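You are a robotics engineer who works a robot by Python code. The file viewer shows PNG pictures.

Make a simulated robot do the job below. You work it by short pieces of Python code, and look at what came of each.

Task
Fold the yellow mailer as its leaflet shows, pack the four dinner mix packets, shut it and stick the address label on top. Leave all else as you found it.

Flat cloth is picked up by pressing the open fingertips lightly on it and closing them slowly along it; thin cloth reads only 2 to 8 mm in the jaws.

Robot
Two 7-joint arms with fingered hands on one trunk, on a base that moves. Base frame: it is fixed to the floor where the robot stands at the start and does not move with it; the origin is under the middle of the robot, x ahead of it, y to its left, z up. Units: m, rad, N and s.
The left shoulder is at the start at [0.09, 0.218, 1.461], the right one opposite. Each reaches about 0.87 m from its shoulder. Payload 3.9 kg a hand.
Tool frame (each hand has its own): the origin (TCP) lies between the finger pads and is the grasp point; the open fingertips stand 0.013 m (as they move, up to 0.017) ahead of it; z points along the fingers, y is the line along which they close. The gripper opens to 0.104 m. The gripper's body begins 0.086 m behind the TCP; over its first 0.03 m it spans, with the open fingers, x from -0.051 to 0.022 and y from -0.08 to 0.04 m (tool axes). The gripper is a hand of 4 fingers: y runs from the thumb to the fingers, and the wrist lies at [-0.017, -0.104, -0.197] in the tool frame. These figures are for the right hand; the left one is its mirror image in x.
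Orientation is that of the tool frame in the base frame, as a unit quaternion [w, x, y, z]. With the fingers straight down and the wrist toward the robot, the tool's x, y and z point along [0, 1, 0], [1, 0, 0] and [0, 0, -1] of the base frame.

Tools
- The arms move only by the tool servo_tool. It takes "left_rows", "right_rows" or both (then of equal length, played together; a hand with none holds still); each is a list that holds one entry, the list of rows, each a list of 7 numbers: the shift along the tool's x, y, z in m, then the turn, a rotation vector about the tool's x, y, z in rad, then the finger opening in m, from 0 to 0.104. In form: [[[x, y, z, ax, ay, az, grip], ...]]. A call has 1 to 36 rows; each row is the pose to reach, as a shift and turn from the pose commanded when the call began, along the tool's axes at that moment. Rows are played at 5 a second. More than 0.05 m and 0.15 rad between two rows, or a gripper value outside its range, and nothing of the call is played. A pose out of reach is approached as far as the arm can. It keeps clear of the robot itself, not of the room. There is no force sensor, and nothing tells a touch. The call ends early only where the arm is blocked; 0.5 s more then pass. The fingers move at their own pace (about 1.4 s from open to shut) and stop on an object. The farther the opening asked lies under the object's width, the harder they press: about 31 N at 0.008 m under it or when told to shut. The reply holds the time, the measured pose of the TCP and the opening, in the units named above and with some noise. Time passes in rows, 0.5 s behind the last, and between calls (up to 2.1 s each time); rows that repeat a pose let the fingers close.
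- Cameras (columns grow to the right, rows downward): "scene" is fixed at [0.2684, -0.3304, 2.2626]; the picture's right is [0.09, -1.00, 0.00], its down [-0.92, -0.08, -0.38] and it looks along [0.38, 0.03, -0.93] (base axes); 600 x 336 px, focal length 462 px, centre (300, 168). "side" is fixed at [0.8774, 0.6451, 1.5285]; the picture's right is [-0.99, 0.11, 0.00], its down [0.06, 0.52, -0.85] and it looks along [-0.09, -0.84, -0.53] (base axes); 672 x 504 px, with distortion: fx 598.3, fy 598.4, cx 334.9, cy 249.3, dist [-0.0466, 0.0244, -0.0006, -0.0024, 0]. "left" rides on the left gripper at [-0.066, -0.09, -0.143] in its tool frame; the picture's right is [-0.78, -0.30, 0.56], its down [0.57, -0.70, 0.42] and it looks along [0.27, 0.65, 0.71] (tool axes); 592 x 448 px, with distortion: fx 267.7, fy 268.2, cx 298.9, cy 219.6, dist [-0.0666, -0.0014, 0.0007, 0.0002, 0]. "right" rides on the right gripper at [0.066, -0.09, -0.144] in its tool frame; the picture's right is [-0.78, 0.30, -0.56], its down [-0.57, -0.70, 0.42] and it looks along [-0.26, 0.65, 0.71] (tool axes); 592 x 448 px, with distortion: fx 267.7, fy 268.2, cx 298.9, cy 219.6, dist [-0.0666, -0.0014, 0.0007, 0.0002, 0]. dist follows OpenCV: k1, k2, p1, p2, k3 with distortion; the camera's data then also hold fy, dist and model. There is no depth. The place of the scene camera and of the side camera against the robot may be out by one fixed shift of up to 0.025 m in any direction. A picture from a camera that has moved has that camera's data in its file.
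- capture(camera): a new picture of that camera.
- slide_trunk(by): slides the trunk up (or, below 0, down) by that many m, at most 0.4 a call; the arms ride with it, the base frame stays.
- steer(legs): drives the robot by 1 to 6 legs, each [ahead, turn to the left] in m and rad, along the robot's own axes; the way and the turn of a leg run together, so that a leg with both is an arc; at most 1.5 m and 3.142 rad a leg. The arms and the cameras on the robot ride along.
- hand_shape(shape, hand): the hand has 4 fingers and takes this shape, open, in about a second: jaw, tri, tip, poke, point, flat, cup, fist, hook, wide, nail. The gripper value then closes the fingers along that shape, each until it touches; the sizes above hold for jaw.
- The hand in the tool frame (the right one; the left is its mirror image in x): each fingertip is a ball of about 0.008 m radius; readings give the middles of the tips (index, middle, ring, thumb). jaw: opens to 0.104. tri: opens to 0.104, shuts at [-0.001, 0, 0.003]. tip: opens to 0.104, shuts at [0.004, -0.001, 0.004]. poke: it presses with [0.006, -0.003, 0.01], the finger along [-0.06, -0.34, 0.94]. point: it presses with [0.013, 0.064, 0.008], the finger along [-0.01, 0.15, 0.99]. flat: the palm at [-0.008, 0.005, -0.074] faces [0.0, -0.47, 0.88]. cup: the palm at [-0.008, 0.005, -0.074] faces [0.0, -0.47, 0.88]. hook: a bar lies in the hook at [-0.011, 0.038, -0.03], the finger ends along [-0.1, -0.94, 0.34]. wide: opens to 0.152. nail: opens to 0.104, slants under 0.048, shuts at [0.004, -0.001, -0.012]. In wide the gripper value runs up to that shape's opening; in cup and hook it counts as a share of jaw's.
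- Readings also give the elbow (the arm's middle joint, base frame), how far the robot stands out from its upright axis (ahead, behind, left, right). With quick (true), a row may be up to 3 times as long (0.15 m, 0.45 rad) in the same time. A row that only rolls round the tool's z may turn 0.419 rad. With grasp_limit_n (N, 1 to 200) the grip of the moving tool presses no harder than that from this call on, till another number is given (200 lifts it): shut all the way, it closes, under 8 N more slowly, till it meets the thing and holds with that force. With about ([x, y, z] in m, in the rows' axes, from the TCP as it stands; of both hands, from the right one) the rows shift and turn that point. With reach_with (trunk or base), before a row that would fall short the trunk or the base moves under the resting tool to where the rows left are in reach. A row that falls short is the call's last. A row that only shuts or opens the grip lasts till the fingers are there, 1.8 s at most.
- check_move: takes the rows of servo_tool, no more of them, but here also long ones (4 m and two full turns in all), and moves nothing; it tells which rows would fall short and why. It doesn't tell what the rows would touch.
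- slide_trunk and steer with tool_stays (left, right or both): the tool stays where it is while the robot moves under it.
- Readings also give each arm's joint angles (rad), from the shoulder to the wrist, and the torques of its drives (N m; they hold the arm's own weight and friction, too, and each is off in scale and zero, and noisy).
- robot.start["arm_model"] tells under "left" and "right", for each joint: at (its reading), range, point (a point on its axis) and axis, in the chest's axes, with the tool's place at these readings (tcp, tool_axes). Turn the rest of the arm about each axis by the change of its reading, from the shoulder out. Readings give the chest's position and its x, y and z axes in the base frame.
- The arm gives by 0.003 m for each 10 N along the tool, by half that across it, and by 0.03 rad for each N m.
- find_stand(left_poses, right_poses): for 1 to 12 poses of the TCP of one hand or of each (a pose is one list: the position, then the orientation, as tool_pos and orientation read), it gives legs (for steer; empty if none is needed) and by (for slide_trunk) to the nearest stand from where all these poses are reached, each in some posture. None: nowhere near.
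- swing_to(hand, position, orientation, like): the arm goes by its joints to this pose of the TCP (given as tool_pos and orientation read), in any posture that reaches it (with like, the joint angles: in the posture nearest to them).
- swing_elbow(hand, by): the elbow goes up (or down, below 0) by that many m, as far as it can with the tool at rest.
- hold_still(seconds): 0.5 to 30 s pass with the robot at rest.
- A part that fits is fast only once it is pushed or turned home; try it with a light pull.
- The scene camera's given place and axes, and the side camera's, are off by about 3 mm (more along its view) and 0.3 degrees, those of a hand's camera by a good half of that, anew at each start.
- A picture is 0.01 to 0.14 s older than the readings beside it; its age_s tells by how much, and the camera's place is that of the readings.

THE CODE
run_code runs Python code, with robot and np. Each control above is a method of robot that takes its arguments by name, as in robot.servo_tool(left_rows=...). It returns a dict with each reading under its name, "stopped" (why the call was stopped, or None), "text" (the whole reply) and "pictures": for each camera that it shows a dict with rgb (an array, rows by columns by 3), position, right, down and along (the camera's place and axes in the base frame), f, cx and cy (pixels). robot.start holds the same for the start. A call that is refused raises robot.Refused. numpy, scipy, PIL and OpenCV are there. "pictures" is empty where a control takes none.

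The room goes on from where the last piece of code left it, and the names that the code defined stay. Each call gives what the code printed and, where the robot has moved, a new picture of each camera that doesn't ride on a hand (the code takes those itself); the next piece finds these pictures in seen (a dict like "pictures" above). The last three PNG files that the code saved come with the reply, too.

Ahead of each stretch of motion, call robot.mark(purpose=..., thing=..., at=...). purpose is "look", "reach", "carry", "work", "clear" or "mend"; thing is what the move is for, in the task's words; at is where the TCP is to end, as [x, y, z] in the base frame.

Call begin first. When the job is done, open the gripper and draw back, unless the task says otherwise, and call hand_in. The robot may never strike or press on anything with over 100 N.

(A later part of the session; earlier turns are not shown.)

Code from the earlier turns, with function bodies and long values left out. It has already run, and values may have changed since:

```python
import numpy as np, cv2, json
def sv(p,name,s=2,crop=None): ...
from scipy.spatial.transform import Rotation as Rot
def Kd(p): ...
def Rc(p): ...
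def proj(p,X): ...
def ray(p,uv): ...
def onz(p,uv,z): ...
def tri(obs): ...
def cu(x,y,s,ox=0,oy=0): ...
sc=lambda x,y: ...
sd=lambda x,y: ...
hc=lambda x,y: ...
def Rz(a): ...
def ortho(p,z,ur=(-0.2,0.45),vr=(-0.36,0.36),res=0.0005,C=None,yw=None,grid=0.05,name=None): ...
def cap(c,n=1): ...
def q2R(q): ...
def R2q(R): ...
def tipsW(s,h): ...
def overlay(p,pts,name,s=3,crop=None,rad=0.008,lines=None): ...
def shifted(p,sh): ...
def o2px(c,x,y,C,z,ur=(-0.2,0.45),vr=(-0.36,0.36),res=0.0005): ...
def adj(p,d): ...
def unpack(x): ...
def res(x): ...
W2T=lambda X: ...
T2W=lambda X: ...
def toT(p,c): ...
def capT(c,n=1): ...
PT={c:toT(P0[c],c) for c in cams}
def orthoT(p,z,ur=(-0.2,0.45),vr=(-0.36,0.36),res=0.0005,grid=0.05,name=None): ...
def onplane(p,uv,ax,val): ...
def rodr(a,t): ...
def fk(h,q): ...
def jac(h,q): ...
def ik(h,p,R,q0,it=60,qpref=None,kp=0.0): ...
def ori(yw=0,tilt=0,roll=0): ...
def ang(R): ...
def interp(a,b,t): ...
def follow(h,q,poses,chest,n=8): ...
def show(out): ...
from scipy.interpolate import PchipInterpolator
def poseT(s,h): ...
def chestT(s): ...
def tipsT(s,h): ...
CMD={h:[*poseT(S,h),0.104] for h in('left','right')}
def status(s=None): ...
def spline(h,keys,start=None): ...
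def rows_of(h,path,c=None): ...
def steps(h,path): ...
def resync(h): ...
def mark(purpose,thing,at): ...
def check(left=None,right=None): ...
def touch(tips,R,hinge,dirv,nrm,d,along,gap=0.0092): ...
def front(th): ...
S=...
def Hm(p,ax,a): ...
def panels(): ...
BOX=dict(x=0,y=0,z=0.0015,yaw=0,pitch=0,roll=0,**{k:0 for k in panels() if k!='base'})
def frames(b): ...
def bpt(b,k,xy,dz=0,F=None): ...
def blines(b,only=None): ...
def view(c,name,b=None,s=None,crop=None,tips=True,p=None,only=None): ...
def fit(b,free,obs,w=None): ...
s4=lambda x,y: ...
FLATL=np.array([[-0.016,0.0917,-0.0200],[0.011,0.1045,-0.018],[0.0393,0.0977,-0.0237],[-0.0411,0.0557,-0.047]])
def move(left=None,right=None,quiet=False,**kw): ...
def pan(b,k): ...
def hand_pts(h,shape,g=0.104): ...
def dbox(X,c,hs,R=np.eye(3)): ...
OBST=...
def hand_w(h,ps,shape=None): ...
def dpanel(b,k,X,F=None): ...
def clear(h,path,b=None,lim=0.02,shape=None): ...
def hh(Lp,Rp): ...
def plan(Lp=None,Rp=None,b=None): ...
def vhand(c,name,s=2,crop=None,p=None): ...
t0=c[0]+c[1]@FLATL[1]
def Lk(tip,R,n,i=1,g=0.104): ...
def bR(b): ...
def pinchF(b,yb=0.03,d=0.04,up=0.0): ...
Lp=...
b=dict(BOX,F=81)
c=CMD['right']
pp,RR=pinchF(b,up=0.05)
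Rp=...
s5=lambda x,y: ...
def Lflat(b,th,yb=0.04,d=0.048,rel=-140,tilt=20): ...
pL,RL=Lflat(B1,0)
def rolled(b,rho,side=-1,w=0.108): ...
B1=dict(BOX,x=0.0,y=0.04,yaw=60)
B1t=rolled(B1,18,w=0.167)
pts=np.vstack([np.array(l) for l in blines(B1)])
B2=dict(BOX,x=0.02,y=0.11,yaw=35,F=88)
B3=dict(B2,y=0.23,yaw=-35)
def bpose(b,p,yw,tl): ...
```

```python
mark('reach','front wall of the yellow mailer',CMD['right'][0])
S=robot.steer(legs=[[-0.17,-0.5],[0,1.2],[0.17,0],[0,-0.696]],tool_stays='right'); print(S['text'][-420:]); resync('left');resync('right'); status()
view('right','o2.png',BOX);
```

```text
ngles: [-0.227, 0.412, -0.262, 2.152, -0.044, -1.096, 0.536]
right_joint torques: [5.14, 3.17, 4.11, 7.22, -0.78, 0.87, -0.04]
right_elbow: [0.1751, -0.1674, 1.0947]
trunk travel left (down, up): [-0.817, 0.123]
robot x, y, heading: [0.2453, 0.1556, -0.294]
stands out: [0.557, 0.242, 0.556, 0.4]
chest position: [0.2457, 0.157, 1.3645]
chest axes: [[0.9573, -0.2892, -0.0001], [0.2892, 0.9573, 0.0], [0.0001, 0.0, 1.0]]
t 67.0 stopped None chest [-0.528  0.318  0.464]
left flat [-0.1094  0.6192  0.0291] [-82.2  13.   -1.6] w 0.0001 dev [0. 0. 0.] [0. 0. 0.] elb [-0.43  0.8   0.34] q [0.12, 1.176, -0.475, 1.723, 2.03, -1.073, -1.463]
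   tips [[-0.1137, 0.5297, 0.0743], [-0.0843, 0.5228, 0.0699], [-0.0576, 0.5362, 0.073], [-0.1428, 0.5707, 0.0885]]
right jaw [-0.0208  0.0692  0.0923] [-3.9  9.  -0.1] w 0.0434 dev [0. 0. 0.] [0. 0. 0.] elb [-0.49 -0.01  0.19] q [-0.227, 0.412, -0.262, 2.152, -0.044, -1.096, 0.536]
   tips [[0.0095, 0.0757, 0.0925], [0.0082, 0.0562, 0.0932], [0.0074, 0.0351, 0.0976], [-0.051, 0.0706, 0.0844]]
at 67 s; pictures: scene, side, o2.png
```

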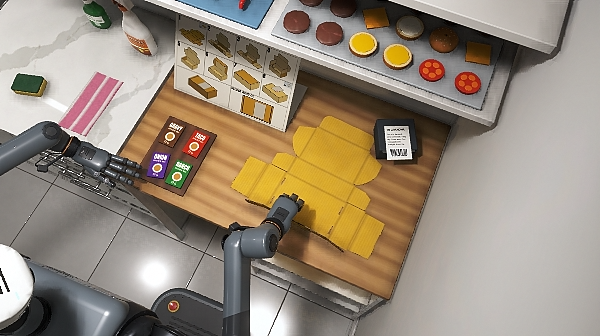

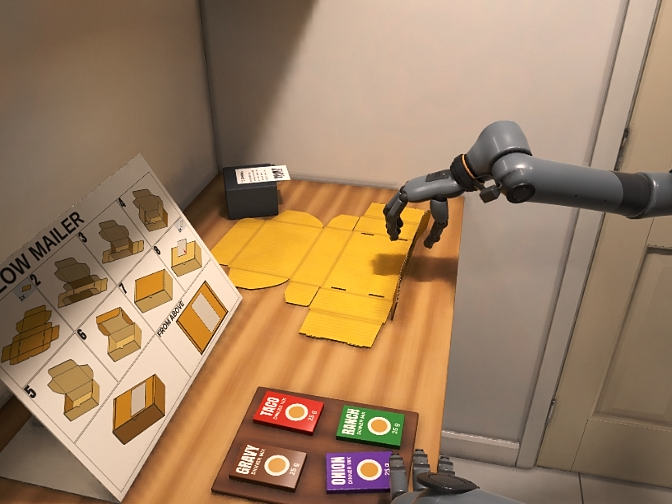

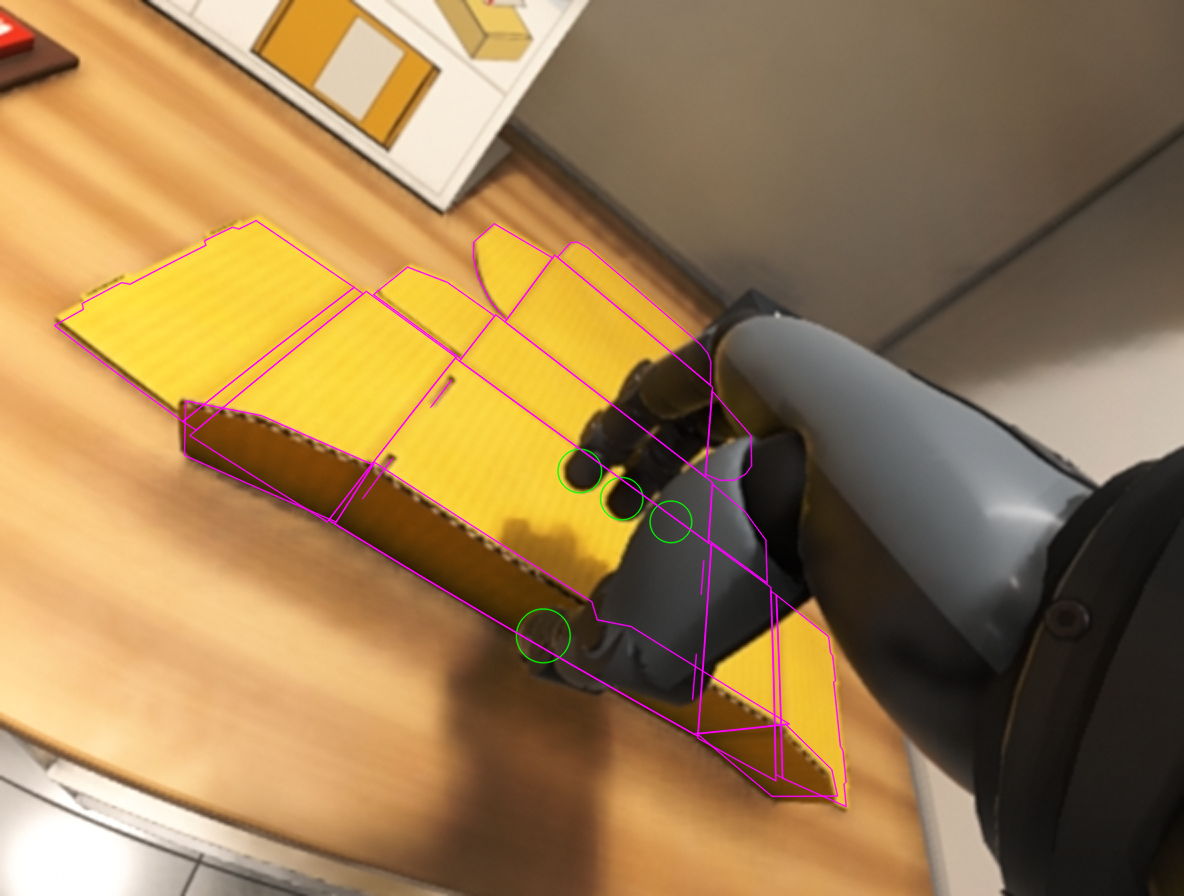

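```python
pp,RR=pinchF(BOX,d=0.038)
Rp=spline('right',[(pp,RR,0.03,5)])+[(pp,RR,0.0)]
plan(None,Rp,BOX)
mark('reach','front wall of the yellow mailer',pp)
move(None,Rp,grasp_limit_n=22)
view('right','o2.png',BOX);
def binterp(bs,ns):
    t=np.cumsum([0]+list(ns)); ks=list(bs[0]); f=PchipInterpolator(np.r_[-1,t,t[-1]+1],np.array([[b[k] for k in ks] for b in [bs[0]]+list(bs)+[bs[-1]]]))
    return [dict(zip(ks,map(float,y))) for y in f(np.arange(1,t[-1]+1))]
def bclear(bs):
    best={}
    for j,bb in enumerate(bs):
        pts=np.vstack([np.array([a+(b_-a)*t for a,b_ in zip(l[:-1],l[1:]) for t in np.linspace(0,1,6)]) for l in map(np.array,blines(bb))])
        for k,o in OBST.items():
            d=float(dbox(pts,*o).min())
            if d<best.get(k,(0.05,))[0]: best[k]=(round(d,3),j)
    print('  box near',best)
B1=dict(BOX,x=0.0,y=0.035,yaw=60); B1t=rolled(B1,18,w=0.167)
bs=binterp([BOX,dict(BOX,x=0.01,y=0.025,yaw=-2),dict(BOX,x=-0.035,y=0.02,yaw=18),rolled(dict(BOX,x=-0.03,y=0.03,yaw=42),5,w=0.167),B1t],[4,5,5,7])
bclear(bs)
```

```text
right n 6 steps [0.016 0.011]
  err 0.000 ymin -0.01 marg 0.38
  q [-0.21  0.39 -0.28  1.99 -0.05 -0.99  0.55] err 0.000 elb [-0.48 -0.01  0.19] wr [-0.14  0.06  0.22] ymin -0.01 marg 0.52 j4
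every row is in reach
right 
  right near: F -1mm(mtip@5)
  hand-hand (np.float64(0.374), 'mtip', 'cam', 4)
t 70.0 stopped None chest [-0.528  0.318  0.464]
left flat [-0.1091  0.6195  0.0293] [-82.3  13.1  -1.5] w 0.0001 dev [0.2 0.3 0.2] [-0.1 -0.2 -0.1] elb [-0.43  0.8   0.34] q [0.12, 1.176, -0.475, 1.723, 2.03, -1.073, -1.463]
   tips [[-0.1138, 0.5301, 0.0746], [-0.0844, 0.5231, 0.0703], [-0.0577, 0.5364, 0.0735], [-0.1429, 0.5712, 0.0887]]
right jaw [-0.0138  0.0612  0.0387] [-4.2  6.9 -0.2] w 0.0002 dev [-0.3 -1.6 -0.5] [-0.2  0.1  0.2] elb [-0.49 -0.01  0.2 ] q [-0.211, 0.393, -0.271, 1.993, -0.047, -0.991, 0.538]
   tips [[-0.0076, 0.0676, 0.0356], [-0.0073, 0.0496, 0.0362], [-0.0117, 0.0309, 0.0395], [-0.0249, 0.0624, 0.034]]
  box near {'table': (0.001, 20), 'printer': (0.001, 0), 'leaflet': (0.005, 14)}
at 70 s; pictures: scene, side, o2.png
```

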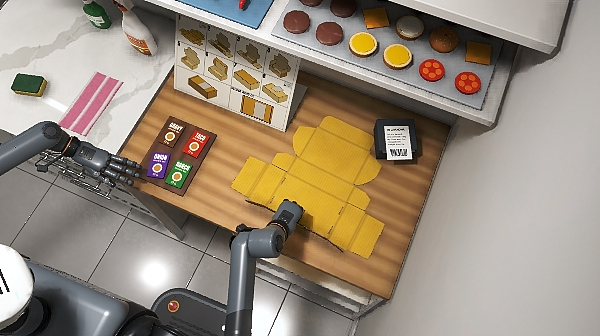

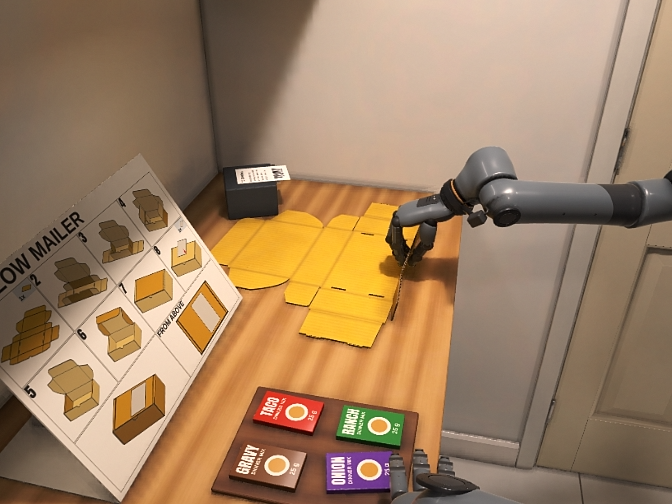

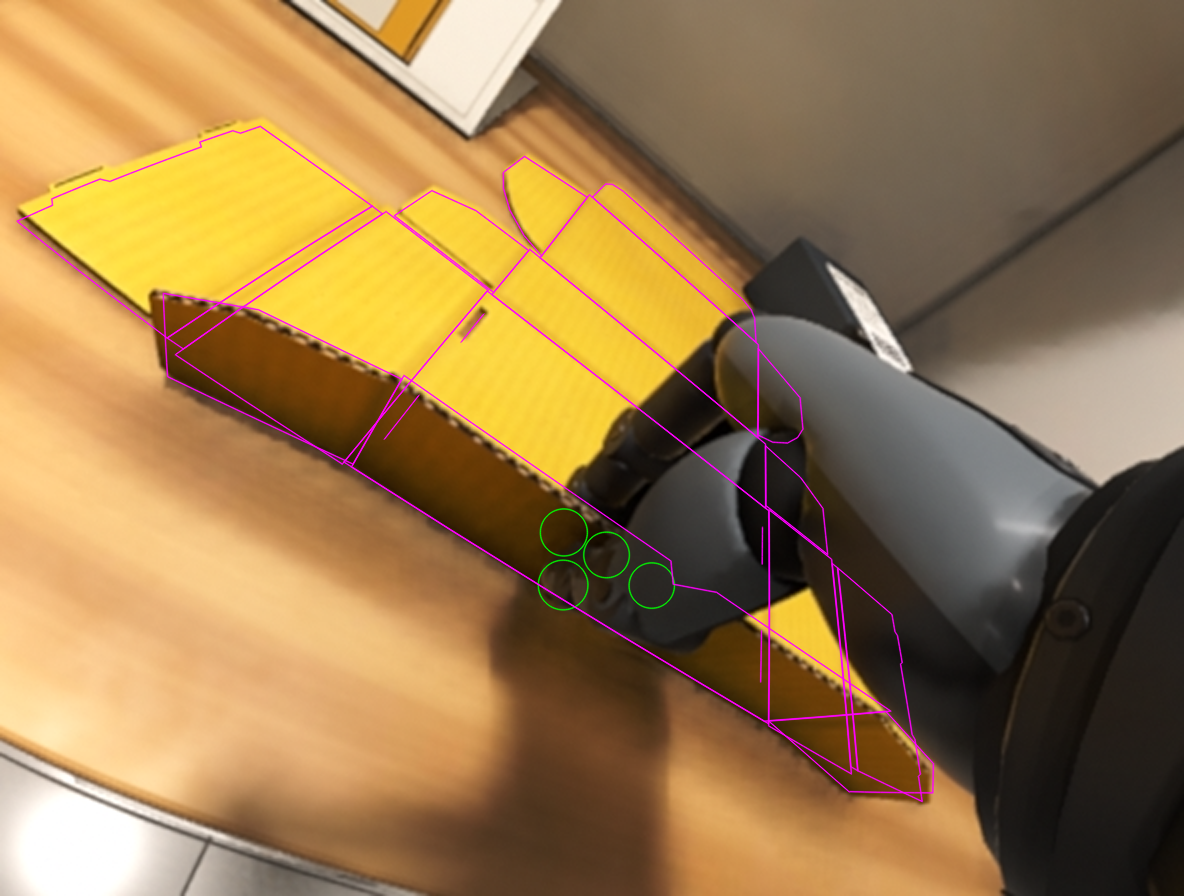

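```python
B1=dict(BOX,x=-0.01,y=0.03,yaw=60); B1t=rolled(B1,18,w=0.167)
up=lambda b,dz:dict(b,z=b['z']+dz)
bs=binterp([BOX,up(dict(BOX,x=0.005,y=0.022,yaw=-2),0.003),up(dict(BOX,x=-0.04,y=0.012,yaw=18),0.004),up(rolled(dict(BOX,x=-0.04,y=0.015,yaw=44),6,w=0.167),0.004),up(B1t,0.003)],[4,5,6,6])
bclear(bs)
Rp=[(*pinchF(b,d=0.038),0.0) for b in bs]
pL,RL=Lflat(B1,0); pL[2]+=0.012-(pL+FLATL[:3]@RL.T)[:,2].min(); Yb=bR(B1)[:,1]
Lp=spline('left',[(None,None,None,8),(pL+0.19*Yb+[0,0.06,0.05],ori(-81,16),None,8),(pL+0.18*Yb+[0,0,0.004],RL,None,5)])
plan(Lp,Rp); clear('left',Lp,bs,0.04);
```

```text
box near {'table': (0.002, 0), 'printer': (0.001, 0), 'leaflet': (0.019, 8)}
left n 21 steps [0.045 0.019]
  err 0.000 ymin 0.43 marg 0.32
  q [ 0.13  0.72 -1.01  1.96  1.13 -0.54 -0.79] err 0.000 elb [-0.42  0.72  0.23] wr [-0.19  0.47  0.11] ymin 0.43 marg 0.55 j4
right n 21 steps [0.017 0.087]
  err 0.000 ymin -0.19 marg 0.27
  q [ 0.1   1.25 -0.26  1.63  2.05 -1.18 -0.94] err 0.000 elb [-0.39 -0.17  0.37] wr [-0.05 -0.17  0.27] ymin -0.18 marg 0.81 j5
every row is in reach
left 
  left near: 
  right near: 
  hand-hand (np.float64(0.251), 'mtip', 'itip', 20)
  left near: table 21mm(rtip@20)
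at 70 s; pictures: scene, side
```

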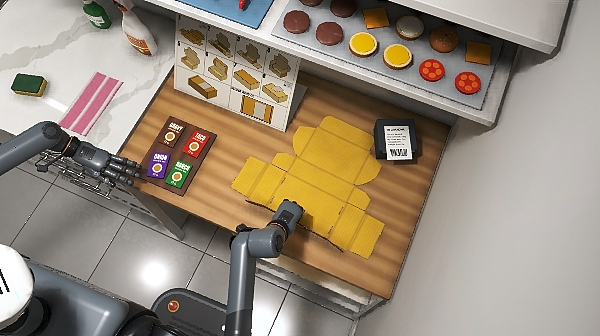

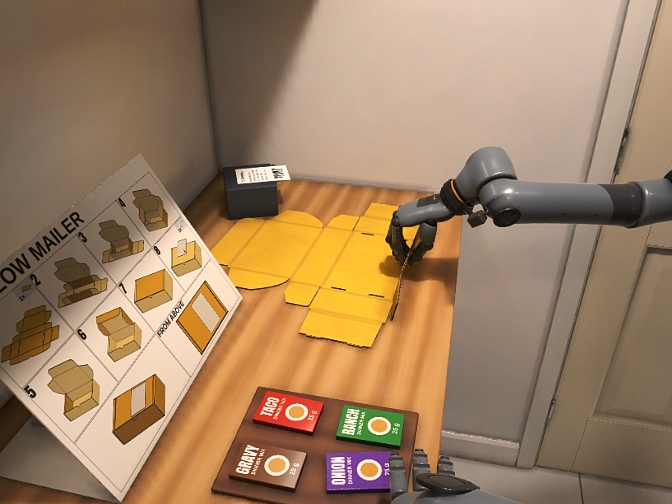

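```python
mark('carry','yellow mailer',Rp[-1][0])
move(Lp,Rp); print(S['stands out'])
view('side','o3.png',bs[-1],3,(200,120,620,440)); view('right','o2.png',bs[-1]); view('left','o1.png',bs[-1]);
```

```text
t 74.9 stopped None chest [-0.528  0.319  0.466]
left flat [-0.182   0.3055 -0.0349] [-80.2  19.9  -0. ] w 0.0001 dev [ 0.4 -1.1 -0.7] [ 0.1  0.  -0.2] elb [-0.42  0.71  0.23] q [0.124, 0.71, -0.997, 1.958, 1.131, -0.552, -0.803]
   tips [[-0.185, 0.2216, 0.0201], [-0.1551, 0.2155, 0.0178], [-0.1291, 0.2304, 0.0205], [-0.2163, 0.2627, 0.0282]]
right jaw [-0.0522 -0.0273  0.1004] [57.8  6.7 18.2] w 0.0002 dev [ 0.9 -0.  -0.8] [0.1 0.1 0. ] elb [-0.39 -0.17  0.37] q [0.089, 1.229, -0.237, 1.625, 2.026, -1.192, -0.934]
   tips [[-0.0558, -0.0186, 0.0997], [-0.0413, -0.0284, 0.0941], [-0.0255, -0.0381, 0.0914], [-0.0571, -0.0331, 0.0964]]
[0.537, 0.242, 0.466, 0.561]
at 75 s; pictures: scene, side, o3.png, o2.png, o1.png
```

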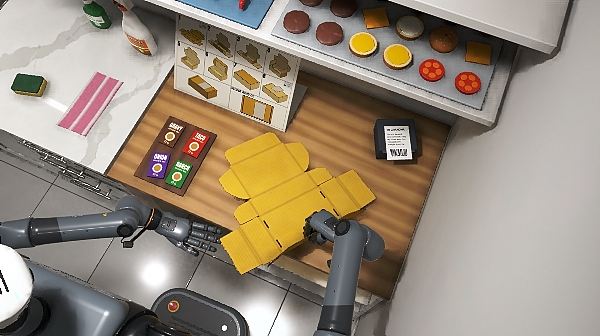

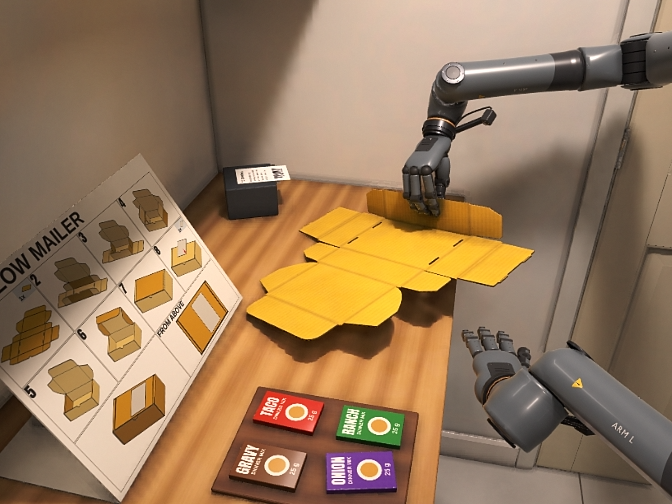

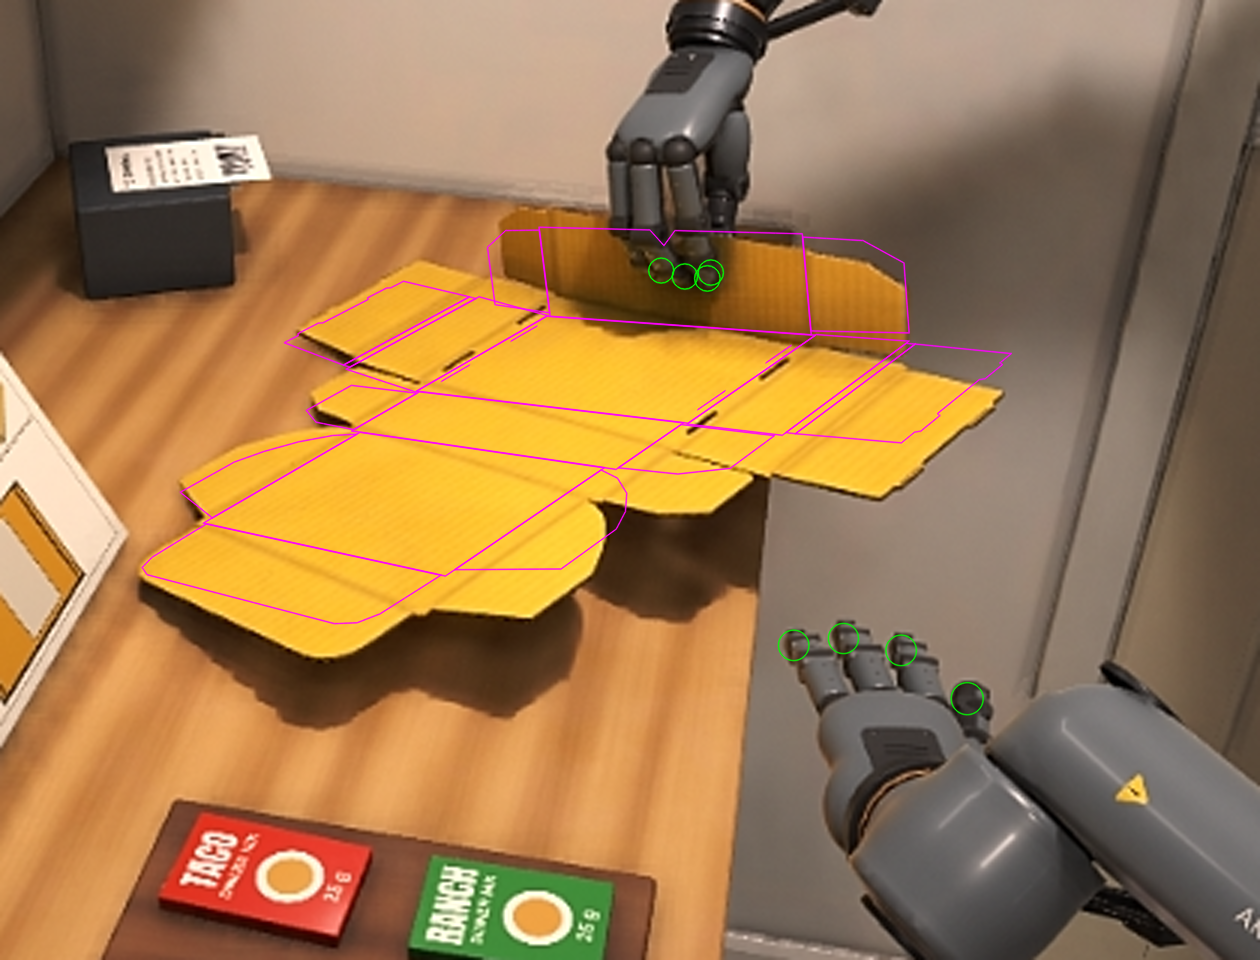

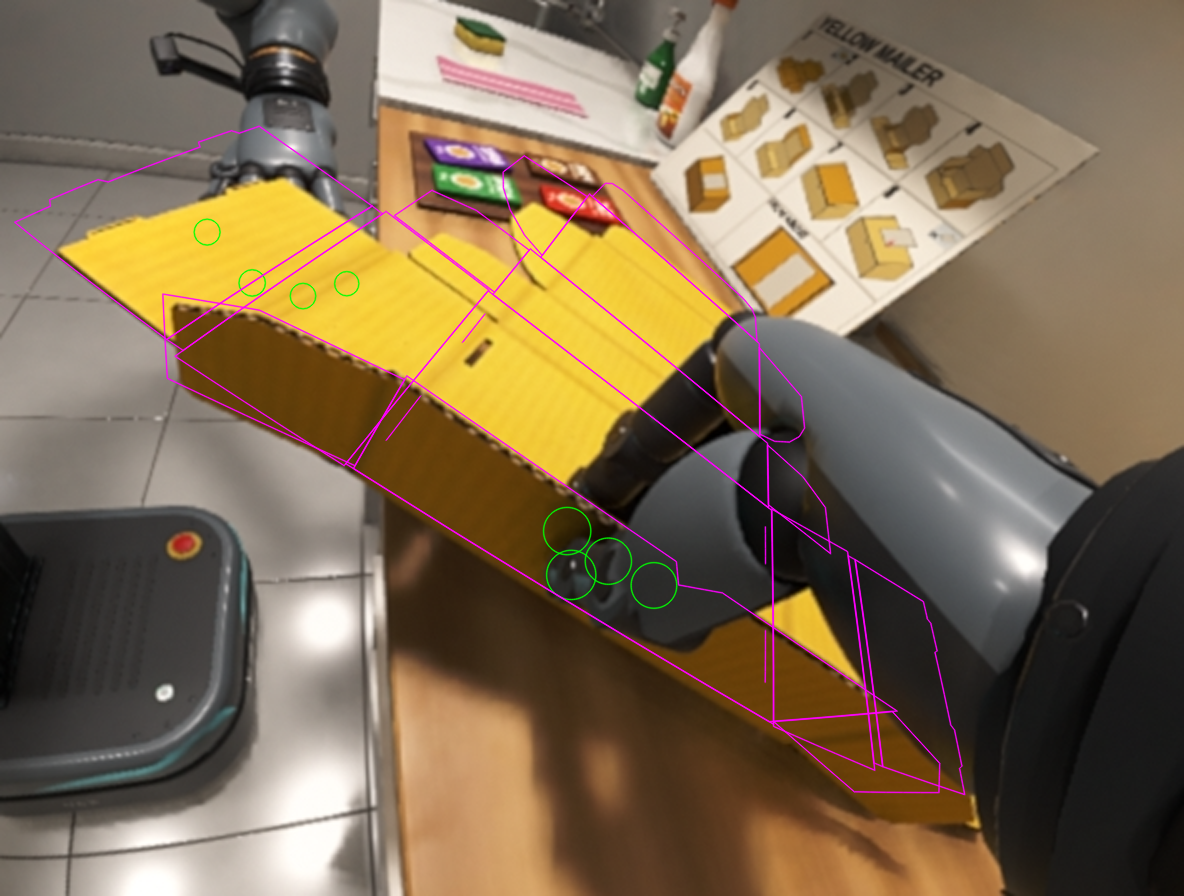

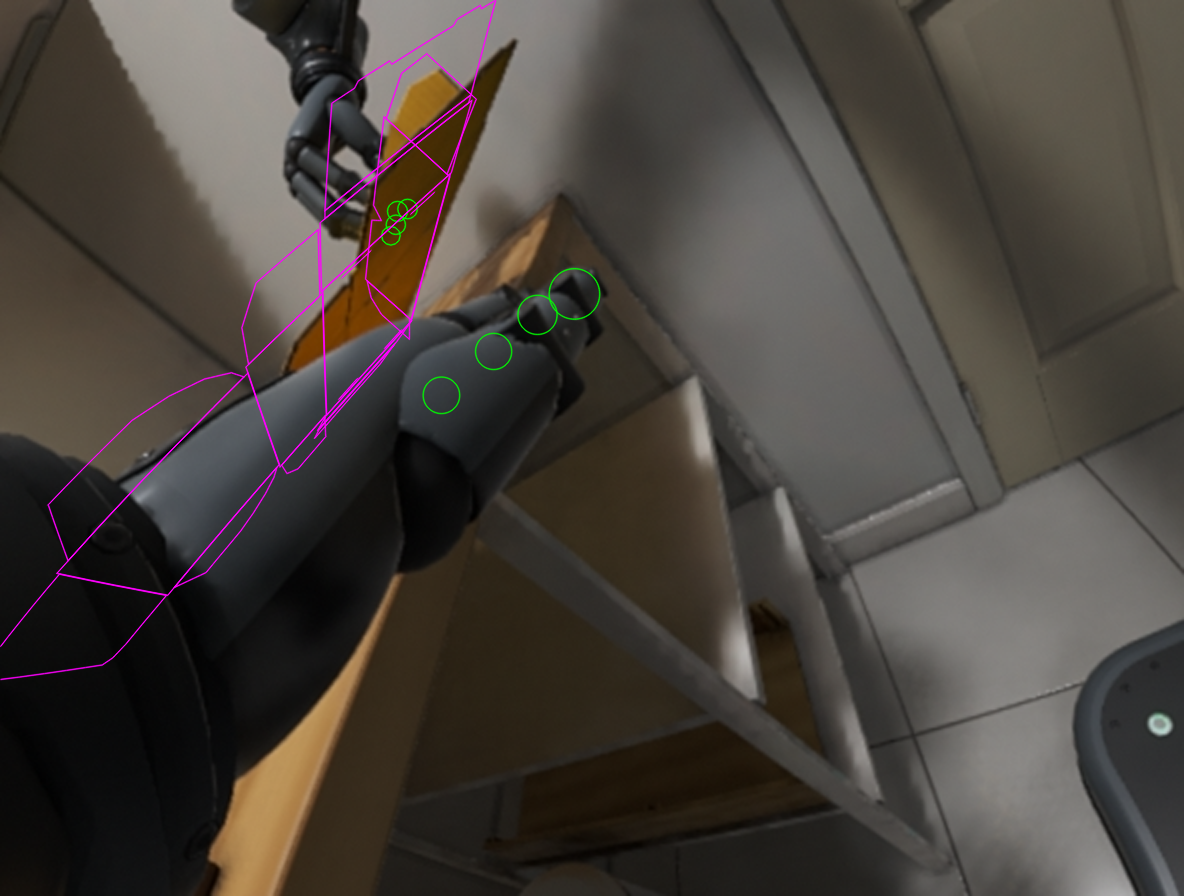

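```python
s3=lambda x,y:cu(x,y,3,200,120)
b=dict(bs[-1],SR=0)
ob=[('side','base',(0.035,0.102),s3(703,422)),('side','base',(-0.035,0.102),s3(775,369)),('side','base',(0.035,-0.102),s3(459,361)),('side','base',(-0.035,-0.102),s3(531,315)),
('side','IL',(0.0605,0.2385),s3(882,497)),('side','IL',(-0.0605,0.2385),s3(1003,391)),('side','IR',(0.0605,-0.2385),s3(298,333)),('side','IR',(-0.0605,-0.2385),s3(421,261)),
('side','wL',(0.232,0.151),s3(531,617)),('side','wR',(0.232,-0.151),s3(180,486)),('side','lid',(0.258,0.097),s3(430,613)),('side','eBL',(0.111,0.167),s3(710,512)),('side','eFL',(-0.111,0.167),s3(903,283)),('side','F',(-0.129,0.105),s3(806,249)),
('right','base',(0.035,0.102),hc(479,352)),('right','IL',(-0.0605,0.2385),hc(57,251)),('right','IL',(0.0605,0.2385),hc(288,179)),('right','wL',(0.232,0.151),hc(534,204)),('right','eFL',(-0.111,0.167),hc(173,305)),('right','eBL',(0.111,0.167),hc(445,234)),
('left','IL',(-0.0605,0.2385),hc(516,40)),('left','eFL',(-0.111,0.167),hc(440,69))]
fit(b,['x','y','z','yaw','pitch','roll','F','B','lid','SL','SR'],ob)
BT=b
print([ (k,bpt(b,k,xy).round(3)) for k,xy in [('B',(0.115,0.04)),('B',(0.129,0.105)),('eBL',(0.111,0.167)),('wL',(0.232,0.151)),('tuck',(0.316,0.08)),('tuck',(0.316,-0.08)),('wR',(0.232,-0.151)),('IR',(0.06,-0.2385))]])
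view('side','o3.png',b,3,(200,120,620,440));
```

```text
{'x': -0.0016, 'y': 0.0197, 'z': 0.0508, 'yaw': 56.8, 'pitch': 4.4, 'roll': 13.6, 'F': 80.0, 'B': -1.5, 'lid': 2.0, 'SL': -0.6, 'SR': 4.6} res [1.  0.6 0.2 1.  2.2 1.3 0.6 0.8 1.  0.6 4.  1.4 1.7 0.2 0.3 1.3 2.3 0.9
 0.2 1.6 1.7 2. ]
[('B', array([0.029, 0.138, 0.05 ])), ('B', array([-0.016,  0.185,  0.064])), ('eBL', array([-0.075,  0.204,  0.08 ])), ('wL', array([0.004, 0.296, 0.068])), ('tuck', array([0.107, 0.327, 0.045])), ('tuck', array([0.235, 0.239, 0.008])), ('wR', array([ 0.246,  0.131, -0.003])), ('IR', array([ 0.225, -0.061,  0.   ]))]
at 75 s; pictures: o3.png
```

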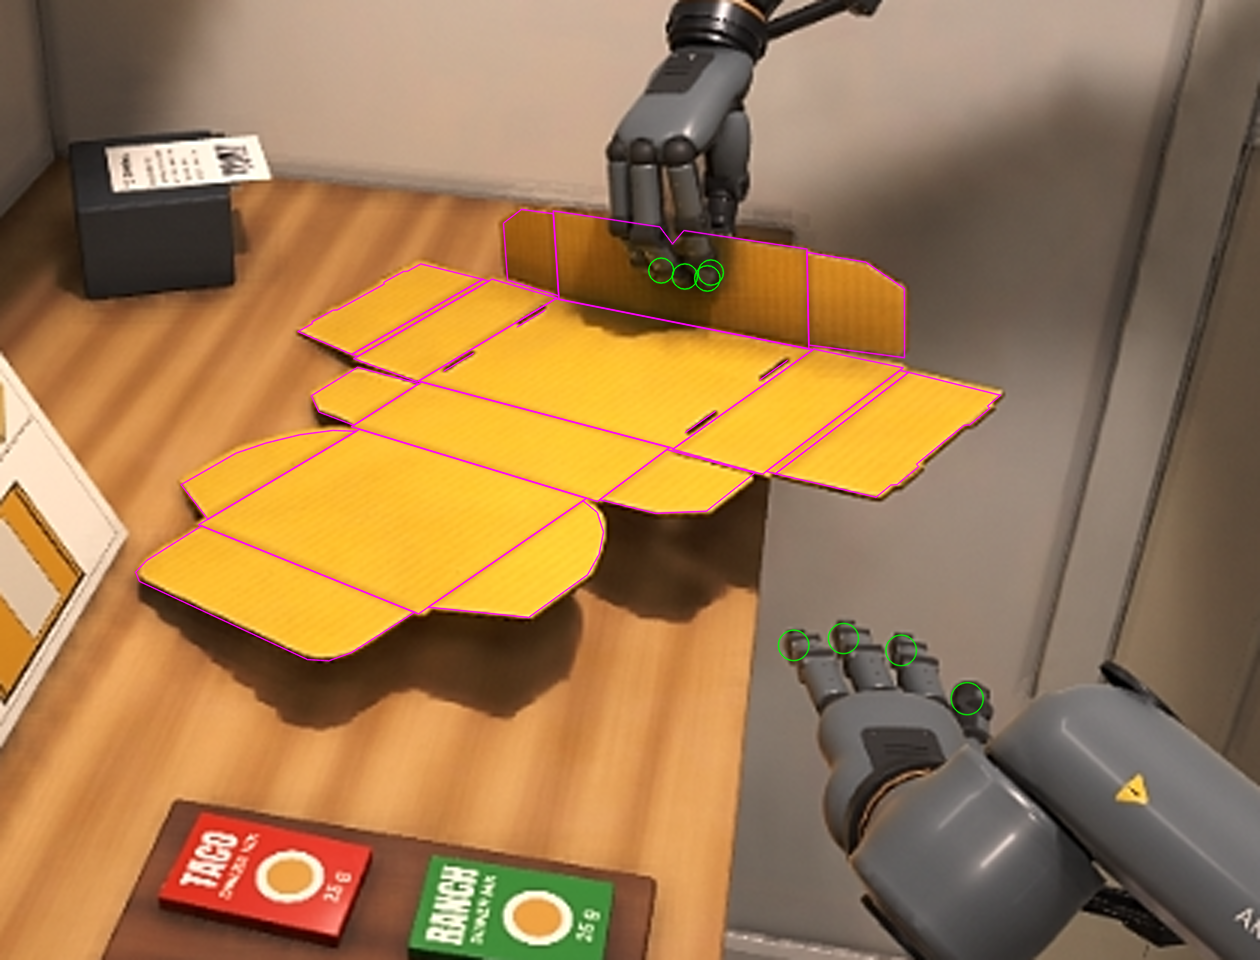

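```python
def about(ps,c,R): return np.array(c)+R@(ps[0]-np.array(c)),R@ps[1]
def bmove(b,c,R,t=(0,0,0)):
    M=frames(b)['base']; p,Rb=about((M[:3,3],M[:3,:3]),c,R); p=p+t; a=Rot.from_matrix(Rb).as_euler('ZYX',degrees=True)
    return dict(b,x=p[0],y=p[1],z=p[2],yaw=a[0],pitch=a[1],roll=a[2])
print('tcp in F',np.linalg.inv(frames(BT)['F'])@np.r_[poseT(S,'right')[0],1])
B2=dict(BOX,x=-0.005,y=0.03,yaw=58,F=82)
c=CMD['right']; Rd=rodr(bR(BT)[:,1],np.radians(-8)); tt=np.array([0,0,0.018])
R1=(c[0]+tt,Rd@c[1]); BT2=bmove(BT,c[0],Rd,tt)
Rp=spline('right',[(*R1,0.0,4)])
pL,RL=Lflat(B2,33,tilt=25); Yb=bR(B2)[:,1]; print((pL+FLATL@RL.T).round(3))
Lp=spline('left',[(pL+0.15*Yb,RL,None,4),(pL,RL,None,7)])
plan(Lp,Rp); clear('left',Lp,BT2,0.03); clear('left',Lp,dict(BT,z=BT['z']+0.018),0.03); clear('left',Lp[-1:],dict(B2,B=33),0.03);
for pt in(-12,-16,-20): clear('left',Lp[-1:],bmove(B2,bpt(B2,'base',(-0.0665,0)),rodr(Yb,np.radians(pt))),0.03)
```

```text
tcp in F [-0.10577258  0.02651184  0.00277613  1.        ]
[[-0.004  0.161  0.02 ]
 [ 0.024  0.153  0.024]
 [ 0.051  0.165  0.026]
 [-0.035  0.201  0.029]]
left n 11 steps [0.029 0.032]
  err 0.000 ymin 0.37 marg 0.58
  q [ 0.61  0.28 -0.88  1.13  1.72 -0.72 -1.32] err 0.000 elb [-0.28  0.59  0.24] wr [-0.01  0.42  0.1 ] ymin 0.37 marg 0.68 j2
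right n 11 steps [0.006 0.048]
  err 0.000 ymin -0.19 marg 0.72
  q [-0.    1.22 -0.12  1.62  2.14 -1.18 -1.03] err 0.000 elb [-0.41 -0.17  0.36] wr [-0.07 -0.19  0.27] ymin -0.19 marg 0.72 j5
every row is in reach
left 
  left near: table 12mm(itip@5), board 9mm(flange@6)
  right near: 
  hand-hand (np.float64(0.193), 'mtip', 'mtip', 10)
  left near: table 12mm(itip@5), board 9mm(flange@6)
  left near: table 12mm(itip@5), board 9mm(flange@6), wL 14mm(palm@10), lid 19mm(rmcp@10), tuck 29mm(palm@10)
  left near: table 12mm(itip@0), board 28mm(flange@0), B -0mm(itip@0), lid 2mm(id@0), eBL 4mm(ttip@0), wL 3mm(ttip@0)
  left near: table 12mm(itip@0), board 28mm(flange@0), B 5mm(id@0), lid -2mm(mpip@0), tuck 17mm(palm@0), eBL 5mm(ttip@0), wL -8mm(palm@0)
  left near: table 12mm(itip@0), board 28mm(flange@0), B 18mm(id@0), lid 14mm(mpip@0), eBL 18mm(ttip@0), wL 12mm(palm@0)
  left near: table 12mm(itip@0), board 28mm(flange@0), lid 29mm(ipip@0), wL 29mm(ipip@0)
at 75 s; pictures: scene, side
```

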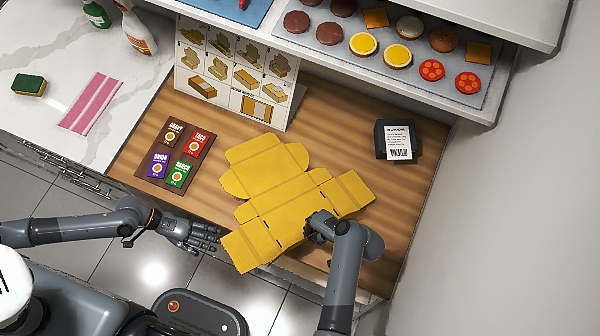

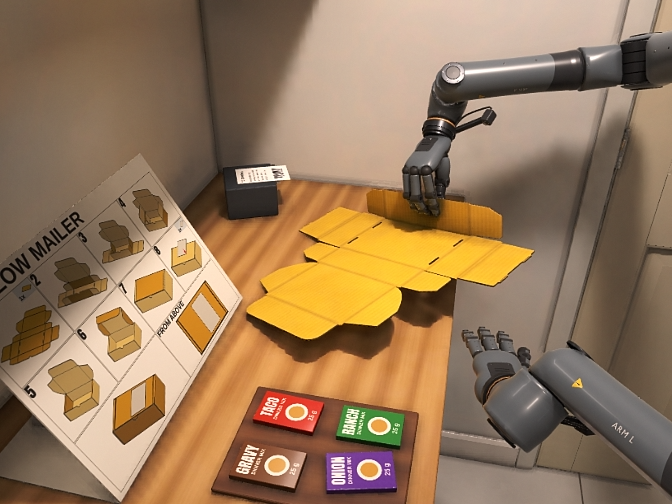

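```python
Rd=rodr(bR(BT)[:,1],np.radians(-5)); tt=np.array([0,0.005,0.02])
R1=(c[0]+tt,Rd@c[1]); BT2=bmove(BT,c[0],Rd,tt)
Rp=spline('right',[(*R1,0.0,4)])
pL,RL=Lflat(B2,35,tilt=22)
Lp=spline('left',[(pL+0.15*Yb+[0,0,0.008],RL,None,4),(pL+0.05*Yb+[0,0,0.006],RL,None,4),(pL,RL,None,3)])
nb=clear('left',Lp,dict(BT,z=BT['z']+0.018),0.03); assert nb.get('board',(1,))[0]>0.018
mark('reach','back wall of the yellow mailer',pL)
move(Lp,Rp); print(S['stands out'])
view('side','o3.png',BT2,3,(200,120,620,440)); view('right','o2.png',BT2);
```

```text
left near: table 13mm(itip@10), board 27mm(flange@6), wL 6mm(palm@10), lid 13mm(rmcp@10), tuck 25mm(palm@10)
t 77.5 stopped None chest [-0.528  0.319  0.466]
left flat [ 1.000e-04  2.389e-01 -3.010e-02] [-82.2  22.    0.1] w 0.0001 dev [-0.5 -0.7  1.3] [ 0.  -0.1 -0.1] elb [-0.28  0.59  0.25] q [0.604, 0.297, -0.894, 1.208, 1.599, -0.717, -1.183]
   tips [[-0.0061, 0.1573, 0.0279], [0.0236, 0.1501, 0.0261], [0.05, 0.1642, 0.0284], [-0.0361, 0.1996, 0.0343]]
right jaw [-0.0527 -0.0227  0.1219] [56.6 11.2 18. ] w 0.0002 dev [ 0.4 -0.4  0.7] [-0.3  0.2 -0.1] elb [-0.41 -0.17  0.37] q [0.021, 1.243, -0.148, 1.662, 2.1, -1.175, -0.956]
   tips [[-0.0561, -0.0139, 0.1216], [-0.0416, -0.0236, 0.1161], [-0.0258, -0.0335, 0.1134], [-0.0575, -0.0282, 0.1173]]
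[0.581, 0.242, 0.346, 0.568]
at 77 s; pictures: scene, side, o3.png, o2.png
```

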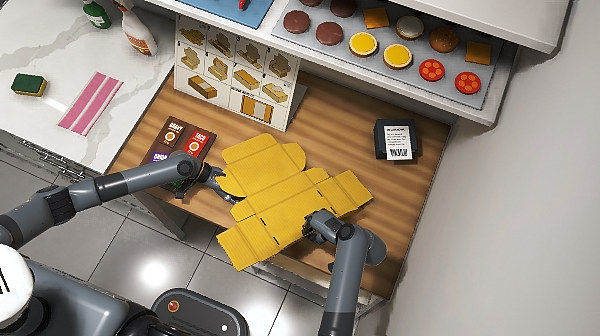

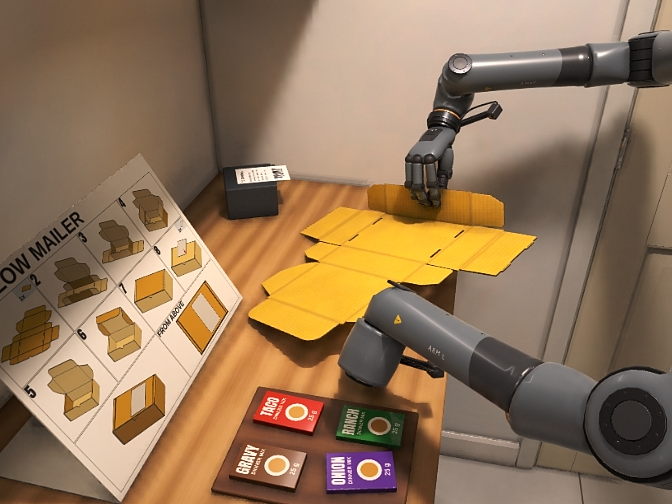

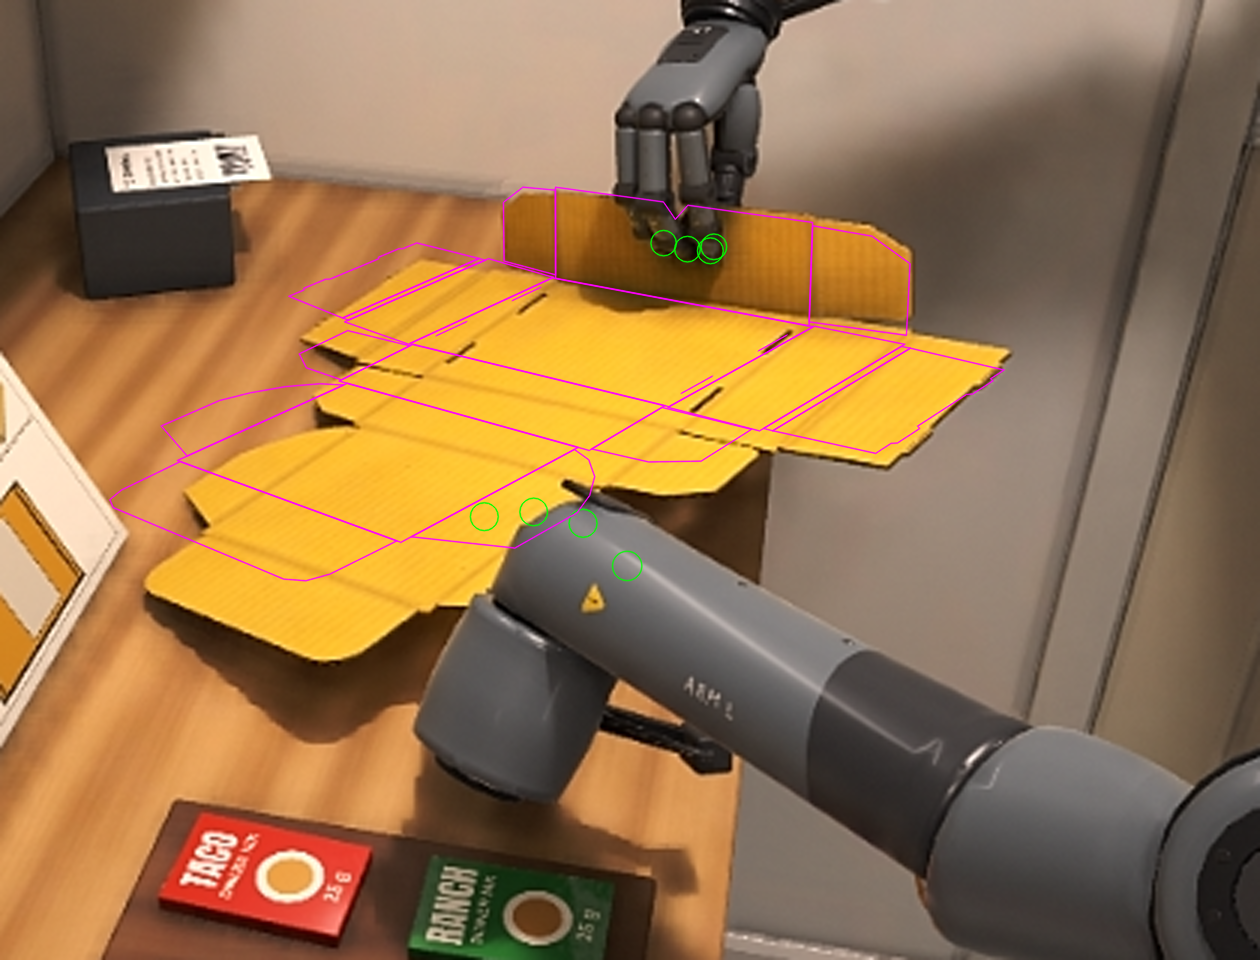

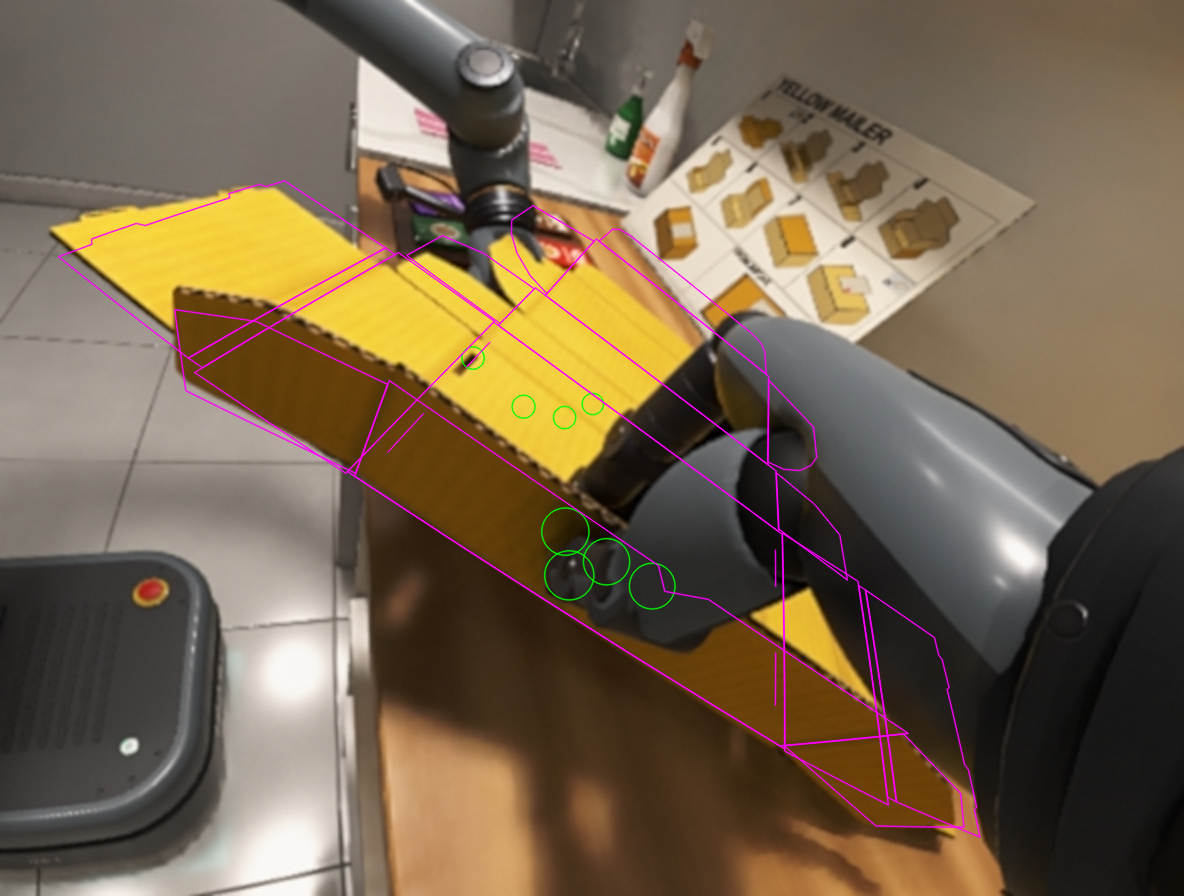

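```python
bp=bmove(B2,bpt(B2,'base',(-0.0665,0)),rodr(Yb,np.radians(-12)))
pp,_=pinchF(bp,yb=0.0265,d=0.039); RR=ori(59,12)
Rp=spline('right',[(pp,RR,0.0,8)])
clear('right',Rp)
mark('carry','yellow mailer',pp)
move(None,Rp); print(S['stands out'])
view('side','o3.png',bp,3,(200,120,620,440)); view('right','o2.png',bp); view('scene','o1.png',bp,5,(200,110,400,300));
```

```text
right near: 
t 79.3 stopped None chest [-0.529  0.318  0.463]
left flat [-1.000e-04  2.388e-01 -3.060e-02] [-82.2  22.    0.2] w 0.0001 dev [-0.7 -0.9  0.8] [ 0.  -0.2 -0.1] elb [-0.28  0.59  0.24] q [0.604, 0.302, -0.895, 1.218, 1.593, -0.716, -1.173]
   tips [[-0.0063, 0.1571, 0.0274], [0.0233, 0.15, 0.0256], [0.0498, 0.164, 0.028], [-0.0363, 0.1994, 0.0337]]
right jaw [-0.0708 -0.0239  0.0409] [59.1 12.   0. ] w 0.0002 dev [-1.  -0.3  2.8] [0.  0.  0.1] elb [-0.46 -0.17  0.35] q [-0.209, 1.194, -0.155, 1.806, 1.927, -0.817, -1.19]
   tips [[-0.0736, -0.0153, 0.0384], [-0.0586, -0.0257, 0.0384], [-0.0431, -0.0359, 0.0415], [-0.0747, -0.0312, 0.0361]]
[0.581, 0.242, 0.347, 0.561]
at 79 s; pictures: scene, side, o3.png, o2.png, o1.png
```

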